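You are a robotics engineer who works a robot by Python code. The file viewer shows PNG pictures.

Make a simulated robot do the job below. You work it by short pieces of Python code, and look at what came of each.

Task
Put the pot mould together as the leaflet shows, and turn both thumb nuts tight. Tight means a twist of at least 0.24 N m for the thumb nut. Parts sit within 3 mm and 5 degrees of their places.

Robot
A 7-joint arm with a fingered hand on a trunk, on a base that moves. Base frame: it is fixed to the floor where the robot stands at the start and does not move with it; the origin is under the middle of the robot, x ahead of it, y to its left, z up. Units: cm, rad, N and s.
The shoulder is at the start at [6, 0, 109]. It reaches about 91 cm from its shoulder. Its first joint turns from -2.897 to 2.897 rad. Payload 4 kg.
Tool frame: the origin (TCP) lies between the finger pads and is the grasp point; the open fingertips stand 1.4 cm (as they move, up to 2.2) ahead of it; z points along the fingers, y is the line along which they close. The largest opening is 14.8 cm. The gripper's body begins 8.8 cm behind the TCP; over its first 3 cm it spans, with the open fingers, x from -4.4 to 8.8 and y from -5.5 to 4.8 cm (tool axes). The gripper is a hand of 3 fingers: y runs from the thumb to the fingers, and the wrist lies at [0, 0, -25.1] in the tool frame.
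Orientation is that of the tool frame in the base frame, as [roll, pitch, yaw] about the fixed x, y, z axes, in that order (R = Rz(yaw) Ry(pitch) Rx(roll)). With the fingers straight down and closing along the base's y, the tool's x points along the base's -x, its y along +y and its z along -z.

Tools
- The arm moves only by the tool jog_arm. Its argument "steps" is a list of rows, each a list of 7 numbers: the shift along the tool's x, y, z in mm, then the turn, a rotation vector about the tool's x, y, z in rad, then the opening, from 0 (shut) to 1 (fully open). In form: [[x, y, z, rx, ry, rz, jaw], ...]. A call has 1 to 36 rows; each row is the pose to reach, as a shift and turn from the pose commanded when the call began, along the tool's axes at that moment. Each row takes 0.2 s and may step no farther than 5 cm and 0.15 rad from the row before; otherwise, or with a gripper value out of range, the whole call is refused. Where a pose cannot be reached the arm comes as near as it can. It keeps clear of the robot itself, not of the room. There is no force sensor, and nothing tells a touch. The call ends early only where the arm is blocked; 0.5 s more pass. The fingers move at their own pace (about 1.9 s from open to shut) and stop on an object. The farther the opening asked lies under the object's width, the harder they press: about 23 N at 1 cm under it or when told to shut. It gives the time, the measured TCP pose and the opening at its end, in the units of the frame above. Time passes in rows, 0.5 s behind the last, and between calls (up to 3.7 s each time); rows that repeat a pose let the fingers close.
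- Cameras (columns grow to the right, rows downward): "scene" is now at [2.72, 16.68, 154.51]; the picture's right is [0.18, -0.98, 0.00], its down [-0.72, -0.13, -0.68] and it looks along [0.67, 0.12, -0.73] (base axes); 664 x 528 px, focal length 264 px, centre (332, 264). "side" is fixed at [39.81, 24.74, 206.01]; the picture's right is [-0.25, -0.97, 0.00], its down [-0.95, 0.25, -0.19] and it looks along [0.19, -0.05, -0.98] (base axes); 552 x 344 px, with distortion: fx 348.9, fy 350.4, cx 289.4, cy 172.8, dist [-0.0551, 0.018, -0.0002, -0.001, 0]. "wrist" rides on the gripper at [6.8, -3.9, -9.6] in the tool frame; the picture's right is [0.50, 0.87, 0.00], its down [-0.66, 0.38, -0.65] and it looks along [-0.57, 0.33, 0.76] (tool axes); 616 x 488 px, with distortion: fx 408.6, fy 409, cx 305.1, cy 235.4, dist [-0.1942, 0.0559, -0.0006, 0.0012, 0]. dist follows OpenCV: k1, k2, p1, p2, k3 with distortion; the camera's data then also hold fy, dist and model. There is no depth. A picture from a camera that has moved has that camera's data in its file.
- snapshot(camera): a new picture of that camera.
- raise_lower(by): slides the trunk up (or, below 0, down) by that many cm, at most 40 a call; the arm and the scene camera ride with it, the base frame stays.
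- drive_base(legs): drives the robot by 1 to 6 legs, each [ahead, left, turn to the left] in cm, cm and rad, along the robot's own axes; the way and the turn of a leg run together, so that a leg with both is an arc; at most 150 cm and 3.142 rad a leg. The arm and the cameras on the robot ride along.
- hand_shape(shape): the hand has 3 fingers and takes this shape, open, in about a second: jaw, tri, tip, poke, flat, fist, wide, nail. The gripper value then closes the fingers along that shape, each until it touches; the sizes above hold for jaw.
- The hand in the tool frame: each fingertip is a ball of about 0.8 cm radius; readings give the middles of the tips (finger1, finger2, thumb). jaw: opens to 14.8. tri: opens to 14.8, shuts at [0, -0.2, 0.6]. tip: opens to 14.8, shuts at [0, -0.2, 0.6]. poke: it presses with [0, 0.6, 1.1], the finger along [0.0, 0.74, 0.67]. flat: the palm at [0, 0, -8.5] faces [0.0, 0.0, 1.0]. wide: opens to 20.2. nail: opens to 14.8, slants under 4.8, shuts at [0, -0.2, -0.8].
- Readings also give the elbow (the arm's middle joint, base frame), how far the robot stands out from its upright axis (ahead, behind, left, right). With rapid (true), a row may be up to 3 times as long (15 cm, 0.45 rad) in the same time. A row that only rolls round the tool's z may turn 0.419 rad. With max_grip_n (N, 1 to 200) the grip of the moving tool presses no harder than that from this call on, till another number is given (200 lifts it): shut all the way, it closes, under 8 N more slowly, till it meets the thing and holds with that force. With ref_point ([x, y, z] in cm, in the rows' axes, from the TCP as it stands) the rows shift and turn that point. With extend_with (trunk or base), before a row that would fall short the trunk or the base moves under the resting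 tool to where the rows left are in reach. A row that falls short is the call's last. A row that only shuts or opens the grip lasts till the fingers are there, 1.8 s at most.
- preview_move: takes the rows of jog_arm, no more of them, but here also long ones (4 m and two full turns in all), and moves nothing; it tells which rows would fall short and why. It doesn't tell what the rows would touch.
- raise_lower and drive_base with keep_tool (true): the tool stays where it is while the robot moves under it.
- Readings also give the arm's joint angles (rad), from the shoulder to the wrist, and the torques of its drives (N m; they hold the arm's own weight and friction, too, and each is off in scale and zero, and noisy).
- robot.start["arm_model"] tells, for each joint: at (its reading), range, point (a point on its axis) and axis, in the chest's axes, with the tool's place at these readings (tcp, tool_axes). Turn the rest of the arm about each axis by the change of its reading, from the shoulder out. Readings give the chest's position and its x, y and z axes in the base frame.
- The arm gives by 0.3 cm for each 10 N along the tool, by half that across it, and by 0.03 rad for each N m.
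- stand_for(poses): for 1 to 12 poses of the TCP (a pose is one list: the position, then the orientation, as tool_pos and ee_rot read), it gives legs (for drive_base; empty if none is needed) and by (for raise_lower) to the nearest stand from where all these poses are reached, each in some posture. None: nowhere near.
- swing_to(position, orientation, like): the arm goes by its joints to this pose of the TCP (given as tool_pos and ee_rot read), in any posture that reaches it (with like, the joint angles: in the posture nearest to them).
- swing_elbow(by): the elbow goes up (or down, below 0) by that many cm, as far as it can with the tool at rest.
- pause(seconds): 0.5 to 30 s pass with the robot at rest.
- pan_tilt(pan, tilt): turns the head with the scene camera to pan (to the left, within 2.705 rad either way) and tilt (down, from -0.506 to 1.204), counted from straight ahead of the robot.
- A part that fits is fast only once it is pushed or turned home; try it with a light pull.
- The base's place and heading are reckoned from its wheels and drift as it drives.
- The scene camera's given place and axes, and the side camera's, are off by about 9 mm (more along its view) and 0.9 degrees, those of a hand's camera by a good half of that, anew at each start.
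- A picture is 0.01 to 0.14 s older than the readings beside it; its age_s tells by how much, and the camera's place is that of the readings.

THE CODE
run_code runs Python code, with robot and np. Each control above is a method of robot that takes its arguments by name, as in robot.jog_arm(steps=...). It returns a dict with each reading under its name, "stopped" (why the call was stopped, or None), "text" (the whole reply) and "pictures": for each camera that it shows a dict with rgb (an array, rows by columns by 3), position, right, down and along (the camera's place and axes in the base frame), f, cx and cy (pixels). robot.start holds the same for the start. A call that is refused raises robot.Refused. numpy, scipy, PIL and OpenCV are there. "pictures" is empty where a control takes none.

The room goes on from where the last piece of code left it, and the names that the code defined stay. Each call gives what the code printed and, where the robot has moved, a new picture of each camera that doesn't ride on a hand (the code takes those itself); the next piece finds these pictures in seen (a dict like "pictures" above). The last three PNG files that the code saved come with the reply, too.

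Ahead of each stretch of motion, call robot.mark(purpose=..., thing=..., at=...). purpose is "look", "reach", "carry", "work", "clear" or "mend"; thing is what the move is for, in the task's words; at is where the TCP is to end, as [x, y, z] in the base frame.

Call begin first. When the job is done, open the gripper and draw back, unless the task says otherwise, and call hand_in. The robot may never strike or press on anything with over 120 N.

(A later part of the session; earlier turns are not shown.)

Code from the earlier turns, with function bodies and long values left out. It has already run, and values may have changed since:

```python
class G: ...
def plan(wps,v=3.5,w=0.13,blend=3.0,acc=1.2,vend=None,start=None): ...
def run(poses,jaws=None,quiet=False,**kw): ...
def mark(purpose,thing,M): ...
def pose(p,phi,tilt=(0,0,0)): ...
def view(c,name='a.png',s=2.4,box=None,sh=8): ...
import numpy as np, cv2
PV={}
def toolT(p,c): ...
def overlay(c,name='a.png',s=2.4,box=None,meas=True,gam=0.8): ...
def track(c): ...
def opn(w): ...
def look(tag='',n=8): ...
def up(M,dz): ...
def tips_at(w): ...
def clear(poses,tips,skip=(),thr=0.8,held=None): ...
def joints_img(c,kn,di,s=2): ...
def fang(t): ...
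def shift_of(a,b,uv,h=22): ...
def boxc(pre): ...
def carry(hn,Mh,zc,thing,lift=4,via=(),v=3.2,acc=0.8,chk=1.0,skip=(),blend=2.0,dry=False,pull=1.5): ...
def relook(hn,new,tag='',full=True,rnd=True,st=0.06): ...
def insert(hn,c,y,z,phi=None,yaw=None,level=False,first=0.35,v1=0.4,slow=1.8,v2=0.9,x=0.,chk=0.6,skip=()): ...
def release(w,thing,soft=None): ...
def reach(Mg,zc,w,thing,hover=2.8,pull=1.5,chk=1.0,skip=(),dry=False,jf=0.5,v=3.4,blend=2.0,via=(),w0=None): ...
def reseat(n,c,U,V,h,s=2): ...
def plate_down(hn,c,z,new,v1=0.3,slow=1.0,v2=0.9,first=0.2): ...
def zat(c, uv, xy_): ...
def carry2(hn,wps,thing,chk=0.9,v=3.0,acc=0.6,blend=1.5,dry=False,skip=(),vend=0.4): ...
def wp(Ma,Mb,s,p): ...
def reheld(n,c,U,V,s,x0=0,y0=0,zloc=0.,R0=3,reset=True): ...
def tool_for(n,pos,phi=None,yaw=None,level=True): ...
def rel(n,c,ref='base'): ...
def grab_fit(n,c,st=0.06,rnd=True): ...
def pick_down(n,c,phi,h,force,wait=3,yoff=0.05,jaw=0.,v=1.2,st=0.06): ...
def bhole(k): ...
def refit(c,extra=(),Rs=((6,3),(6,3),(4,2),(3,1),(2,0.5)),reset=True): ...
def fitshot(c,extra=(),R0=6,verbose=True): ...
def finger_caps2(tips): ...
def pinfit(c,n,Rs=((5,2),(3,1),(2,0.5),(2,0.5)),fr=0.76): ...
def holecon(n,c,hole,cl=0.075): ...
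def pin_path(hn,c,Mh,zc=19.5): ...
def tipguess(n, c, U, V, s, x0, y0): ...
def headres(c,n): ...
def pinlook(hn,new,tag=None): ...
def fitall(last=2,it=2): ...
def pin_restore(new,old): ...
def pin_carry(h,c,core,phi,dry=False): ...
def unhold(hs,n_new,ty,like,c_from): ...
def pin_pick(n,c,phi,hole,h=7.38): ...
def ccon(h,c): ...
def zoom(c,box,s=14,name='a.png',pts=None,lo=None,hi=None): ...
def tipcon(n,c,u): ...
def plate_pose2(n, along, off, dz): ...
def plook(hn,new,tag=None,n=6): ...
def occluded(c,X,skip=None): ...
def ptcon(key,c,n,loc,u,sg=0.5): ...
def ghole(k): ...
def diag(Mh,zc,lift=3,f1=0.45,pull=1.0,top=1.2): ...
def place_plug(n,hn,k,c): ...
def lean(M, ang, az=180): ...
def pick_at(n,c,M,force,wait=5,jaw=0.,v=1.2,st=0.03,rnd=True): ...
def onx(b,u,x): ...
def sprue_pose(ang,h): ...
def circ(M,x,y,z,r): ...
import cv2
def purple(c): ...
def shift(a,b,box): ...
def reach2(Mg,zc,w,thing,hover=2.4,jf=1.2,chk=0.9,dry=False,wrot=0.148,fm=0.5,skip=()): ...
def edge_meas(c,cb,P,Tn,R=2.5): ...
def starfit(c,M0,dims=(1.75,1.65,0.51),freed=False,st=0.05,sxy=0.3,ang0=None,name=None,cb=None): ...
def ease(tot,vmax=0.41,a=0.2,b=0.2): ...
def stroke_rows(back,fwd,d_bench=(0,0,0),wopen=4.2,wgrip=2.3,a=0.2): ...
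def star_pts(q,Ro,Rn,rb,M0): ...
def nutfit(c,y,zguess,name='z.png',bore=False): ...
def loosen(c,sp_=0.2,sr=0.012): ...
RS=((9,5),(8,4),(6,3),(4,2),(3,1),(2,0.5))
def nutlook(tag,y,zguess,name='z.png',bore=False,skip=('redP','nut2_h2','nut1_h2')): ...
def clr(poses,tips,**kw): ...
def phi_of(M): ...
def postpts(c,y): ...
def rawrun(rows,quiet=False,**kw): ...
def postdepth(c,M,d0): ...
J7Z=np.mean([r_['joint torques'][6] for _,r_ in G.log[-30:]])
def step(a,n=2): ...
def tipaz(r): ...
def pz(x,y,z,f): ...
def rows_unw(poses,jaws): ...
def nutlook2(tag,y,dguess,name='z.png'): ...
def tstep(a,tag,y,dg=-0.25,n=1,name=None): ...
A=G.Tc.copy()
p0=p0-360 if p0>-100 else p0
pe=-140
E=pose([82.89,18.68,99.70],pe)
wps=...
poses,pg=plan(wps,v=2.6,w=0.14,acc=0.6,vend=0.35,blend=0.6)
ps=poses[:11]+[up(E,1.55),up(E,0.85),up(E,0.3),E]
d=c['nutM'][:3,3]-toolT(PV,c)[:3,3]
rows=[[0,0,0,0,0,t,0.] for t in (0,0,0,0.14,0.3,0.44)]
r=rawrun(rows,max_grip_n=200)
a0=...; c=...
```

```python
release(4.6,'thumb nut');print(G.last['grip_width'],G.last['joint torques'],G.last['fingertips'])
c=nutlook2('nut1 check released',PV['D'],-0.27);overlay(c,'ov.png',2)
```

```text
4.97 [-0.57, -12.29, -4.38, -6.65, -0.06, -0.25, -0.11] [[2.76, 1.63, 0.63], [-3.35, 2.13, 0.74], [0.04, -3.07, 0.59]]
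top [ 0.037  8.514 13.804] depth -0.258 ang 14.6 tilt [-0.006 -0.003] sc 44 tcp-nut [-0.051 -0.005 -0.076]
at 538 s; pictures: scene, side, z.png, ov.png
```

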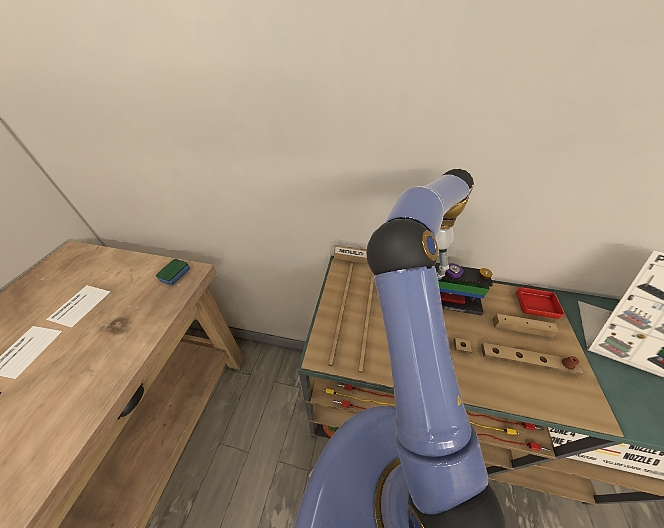

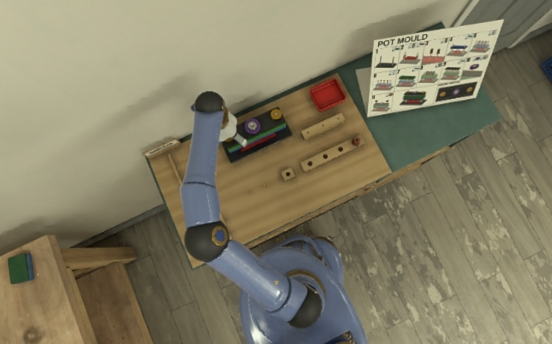

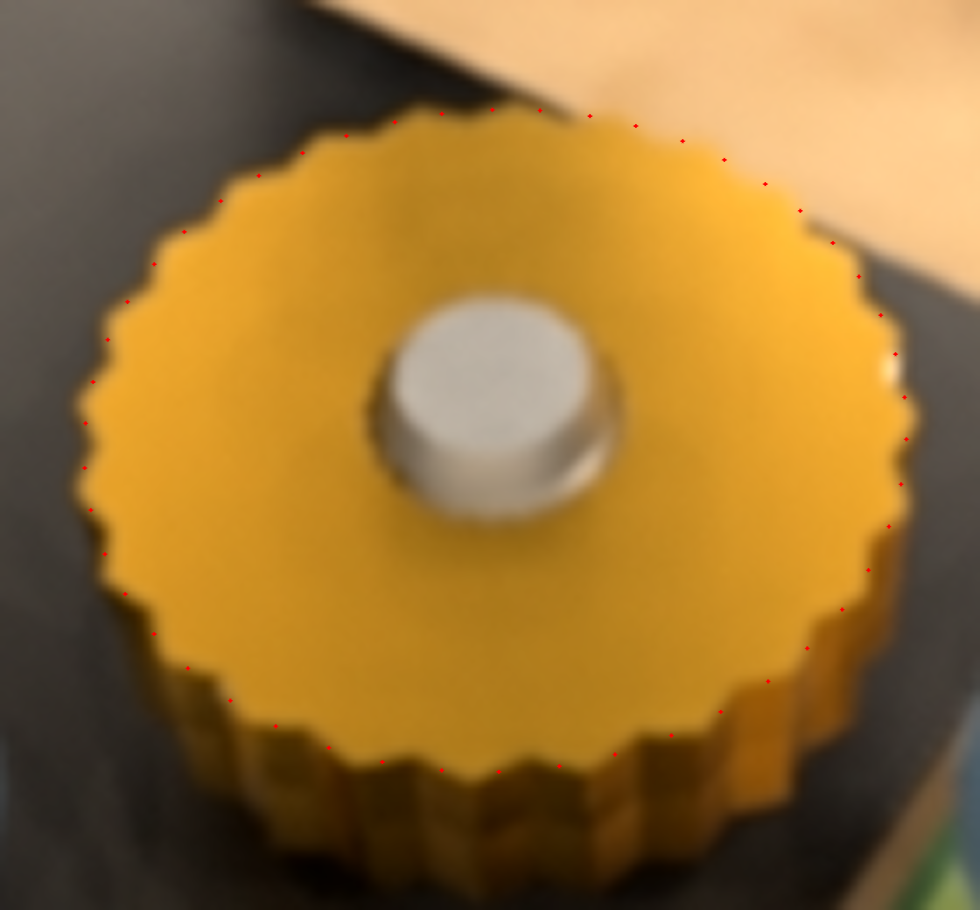

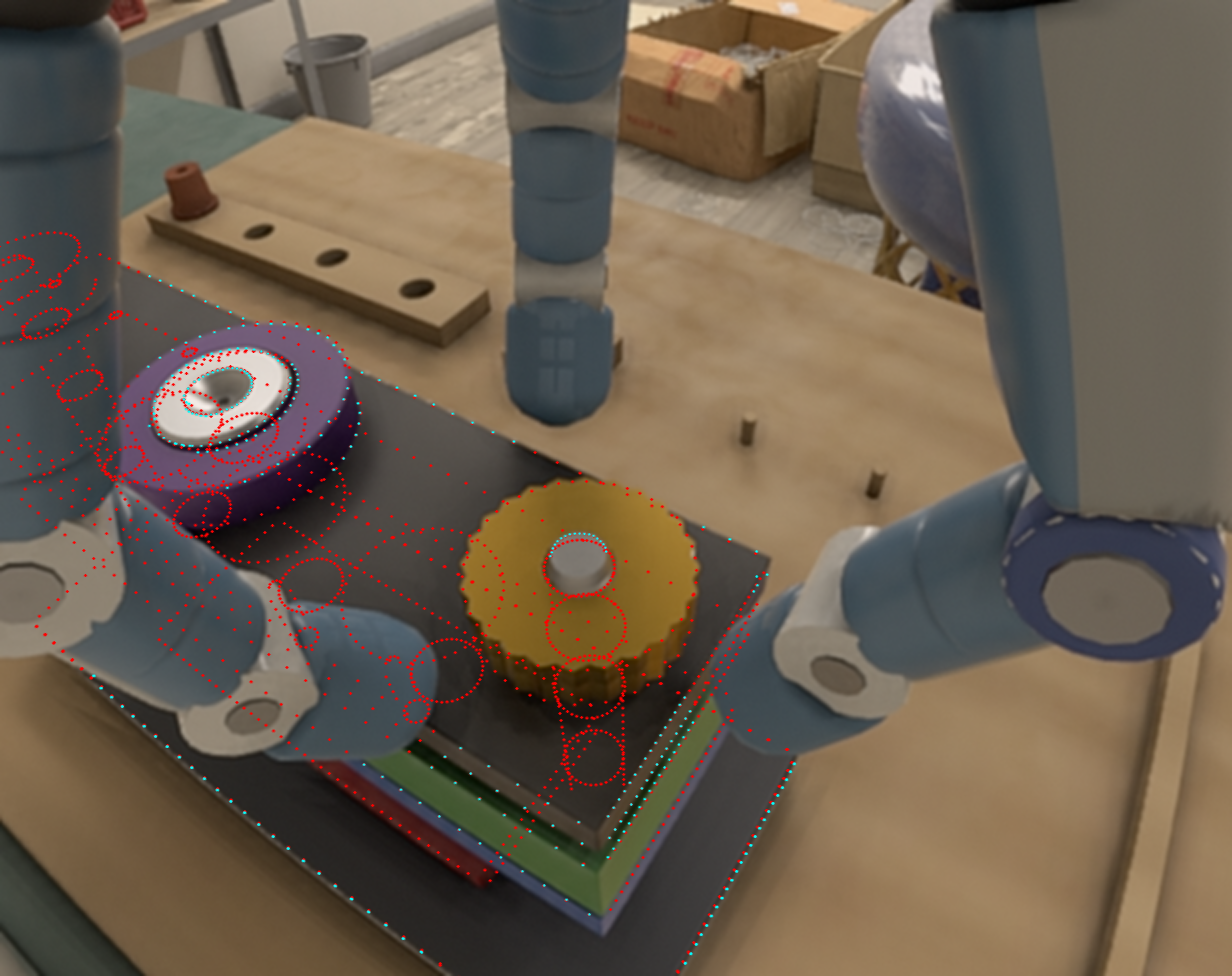

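```python
A=G.Tc.copy();p0=phi_of(A);p0=p0-360 if p0>-100 else p0;pe=-95;print(p0)
E=pose([71,29,110],pe)
wps=[pz(A[0,3],A[1,3],103.0,0.03),pz(80.5,20.5,106.5,0.28),E]
poses,pg=plan(wps,v=3.0,w=0.14,acc=0.7,vend=0.6,blend=1.2)
k=int((pg<1.6).sum());clear(poses[:k+1],tips_at(4.6),thr=0.9);clear(poses[k:],tips_at(11),thr=2.0)
mark('clear','thumb nut',E);run(poses,[G.jaw if p<1.6 else opn(11) for p in pg])
c=look('final');c['skip']=set();loosen(c,0.15,0.004);refit(c,Rs=RS);track(c);view(c,'final.png',2);overlay(c,'ov.png',2)
```

```text
-178.96113006889595
clear {'f1tip-nutL': '0.58@0%', 'f2tip-nutL': '0.84@0%', 'thtip-nutL': '0.38@0%', 'th-nutL': '0.74@0%'}
clear {}
 t 541.7 pos [ 70.98  29.23 110.02] err [-0.02  0.23  0.02] [-0.002 -0.002  0.001] w 10.6 tips [[5.37, 3.14, 0.55], [-5.31, 3.1, 0.56], [0.01, -6.29, 0.61]] stop None
211 final tool [ 70.98  29.29 109.96] -Tc [-0.02  0.29 -0.04] [-4.8 -3.1  4.7] -Tm [ 0.    0.06 -0.06]
at 542 s; pictures: scene, side, final.png, ov.png
```

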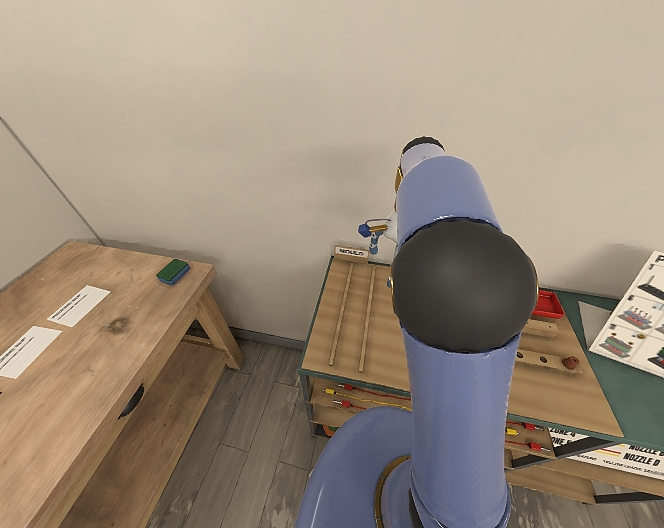

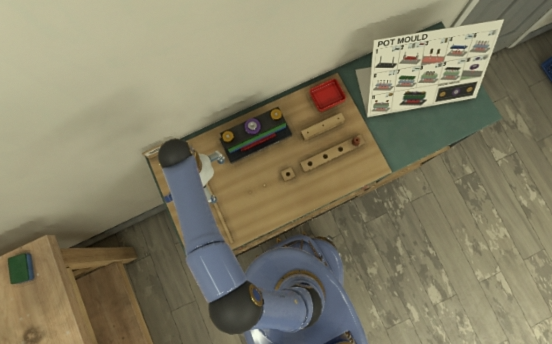

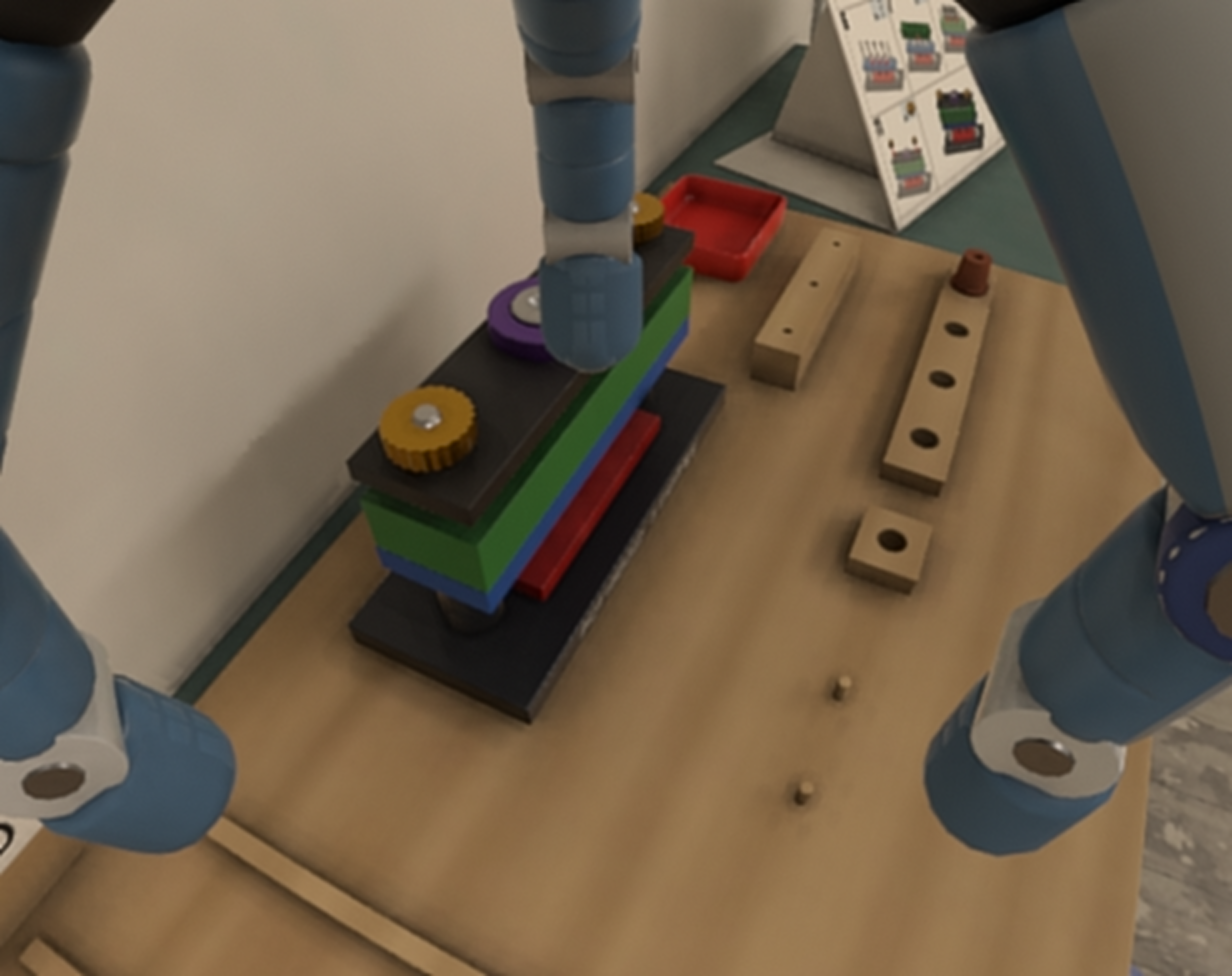

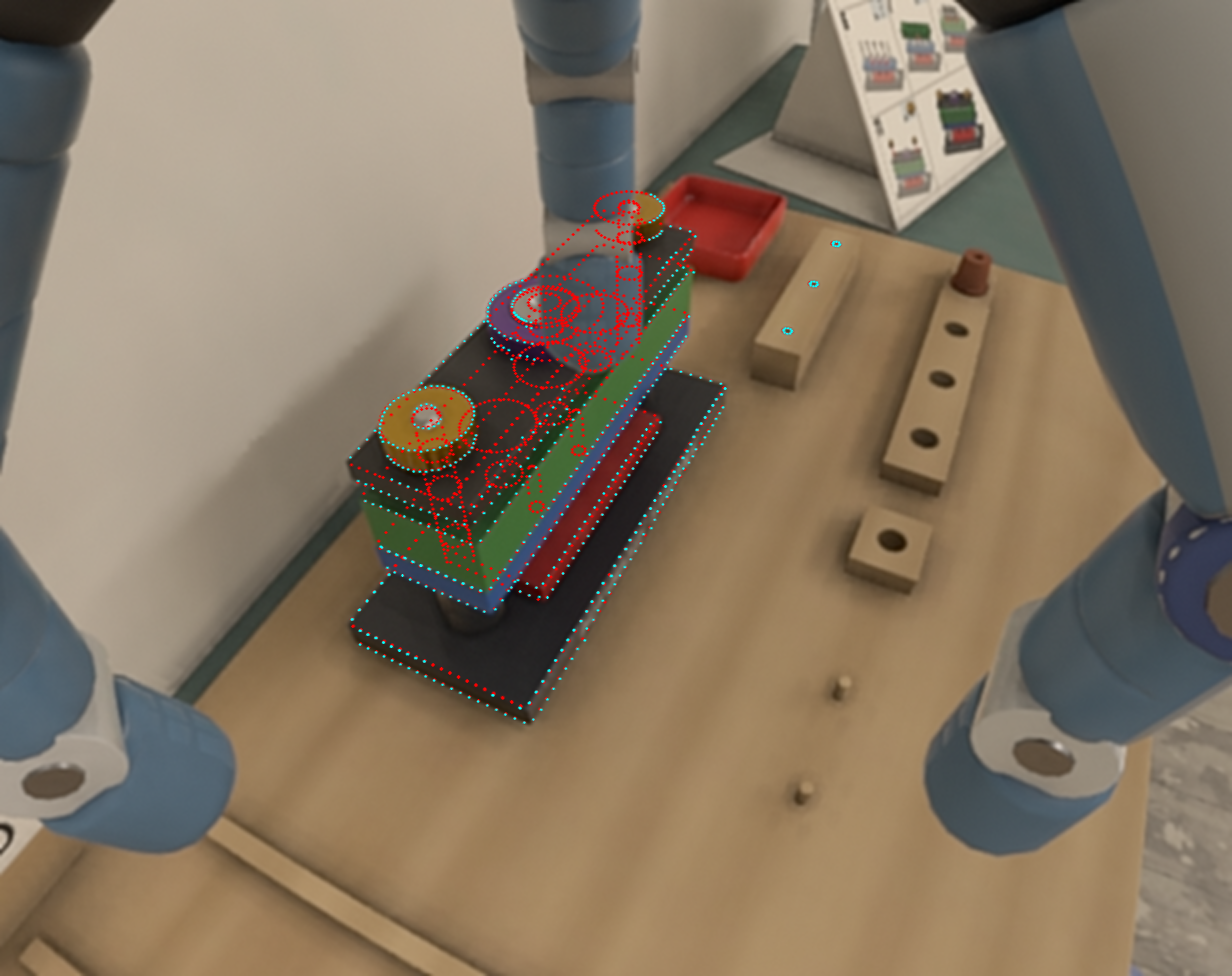

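```python
print([(s['id'],s['tag'],s.get('cam')) for s in G.shots[:14]])
import glob;print(sorted(glob.glob('*.png'))[:60])
acc=np.mean([robot.snapshot(camera='side')['pictures']['side']['rgb'].astype(np.float32) for _ in range(10)],0)
L=acc[15:125,360:510];Mo_=acc[95:175,210:305]
cv2.imwrite('lf.png',cv2.resize(L.astype(np.uint8)[...,::-1],None,fx=8,fy=8,interpolation=cv2.INTER_CUBIC))
cv2.imwrite('mo.png',cv2.resize(Mo_.astype(np.uint8)[...,::-1],None,fx=8,fy=8,interpolation=cv2.INTER_CUBIC))
zoom(c,(420,0,510,120),s=8,name='z.png')
```

```text
[(0, 'start', 'wrist'), (1, '', 'scene'), (2, '', 'side'), (3, 'leaflet', 'wrist'), (4, '', 'wrist'), (5, '', 'scene'), (6, '', 'side'), (7, 'before drive', 'wrist'), (8, '', 'side'), (9, '', 'scene'), (10, 'A', 'wrist'), (11, '', 'scene'), (12, '', 'side'), (13, 'B', 'wrist')]
['a.png', 'b.png', 'c.png', 'final.png', 'ov.png', 'r150.png', 'r156.png', 'r162.png', 'z.png', 'z2.png', 'z3.png', 'z_nut2.png', 'z_nut2_h.png', 'z_nut2_h2.png']
at 542 s; pictures: lf.png, mo.png, z.png
```

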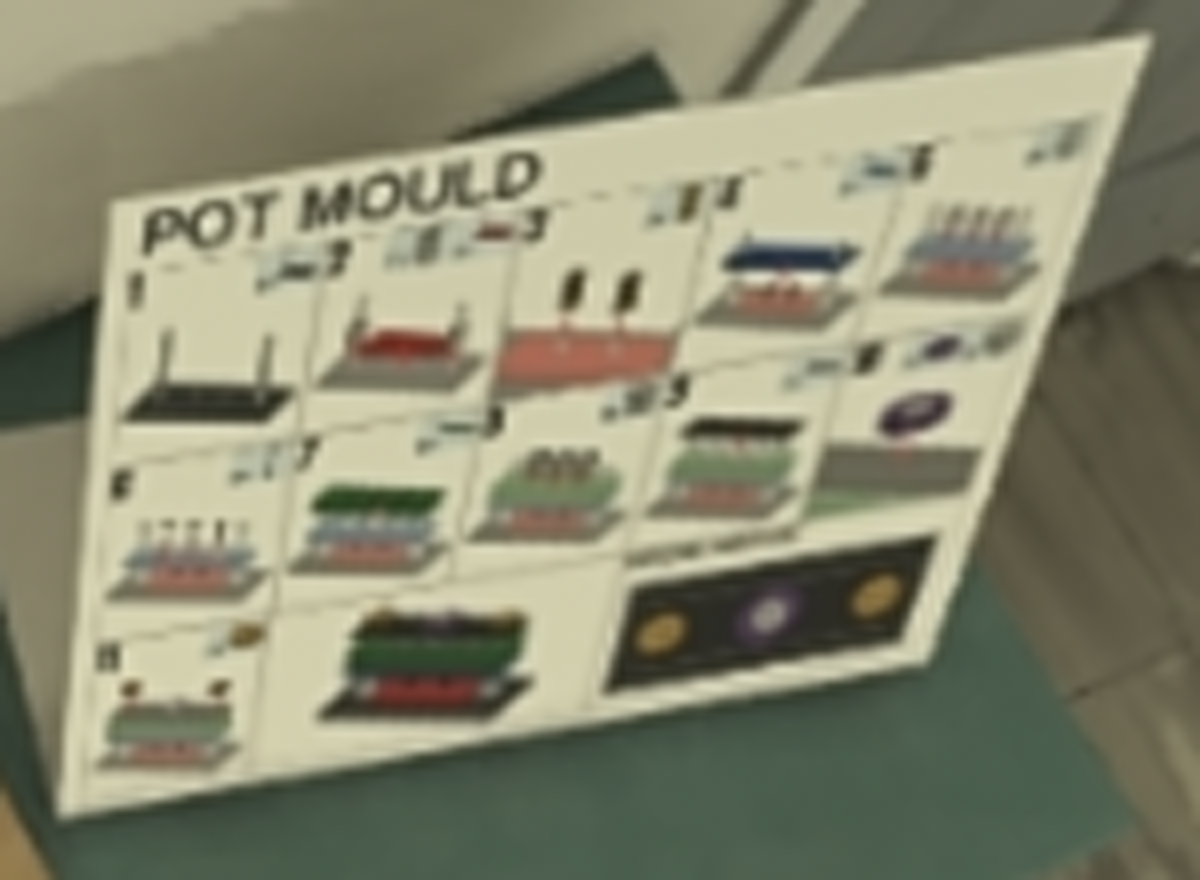

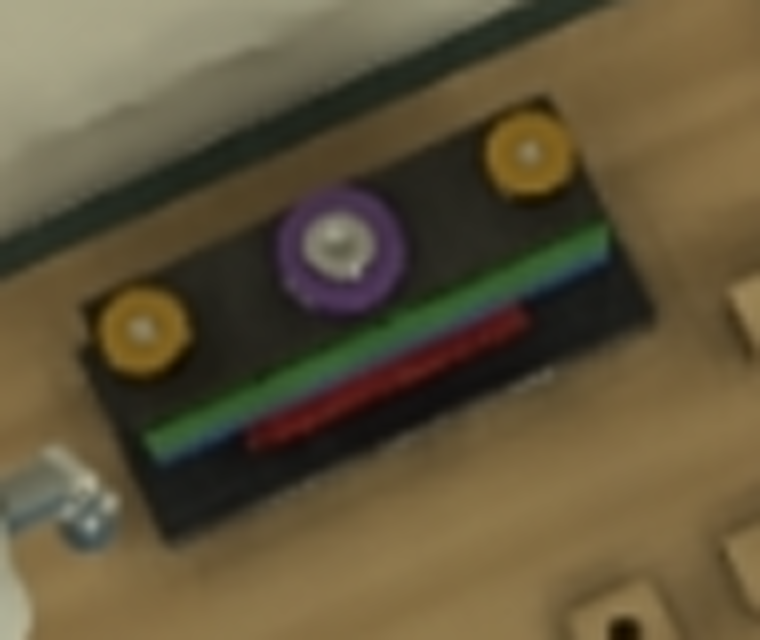

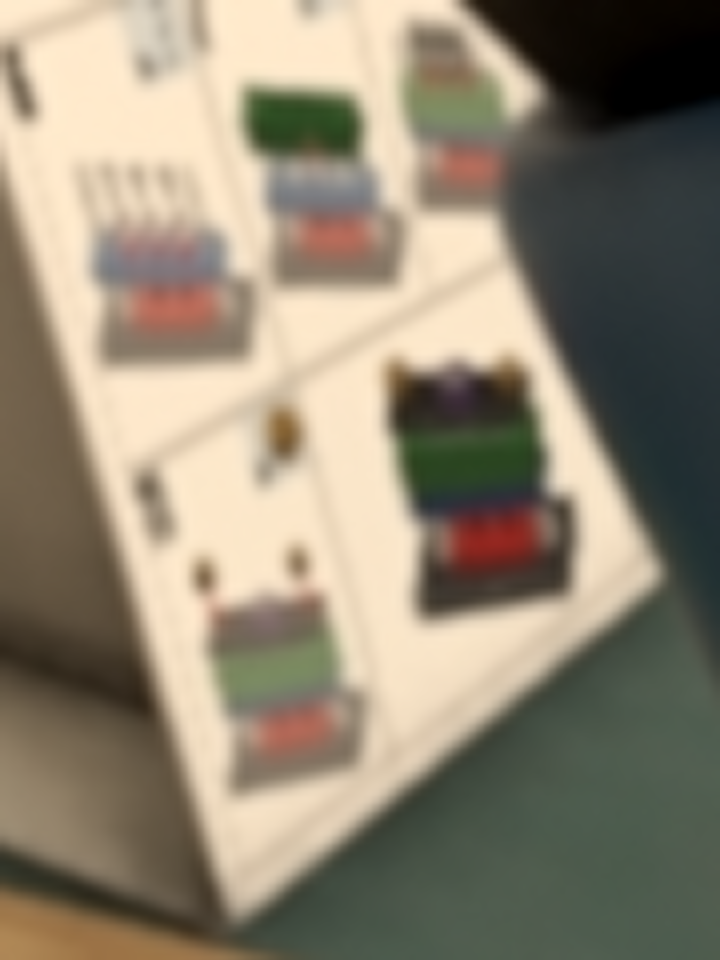

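Request:
hand_in()

```text
Handed in.
```

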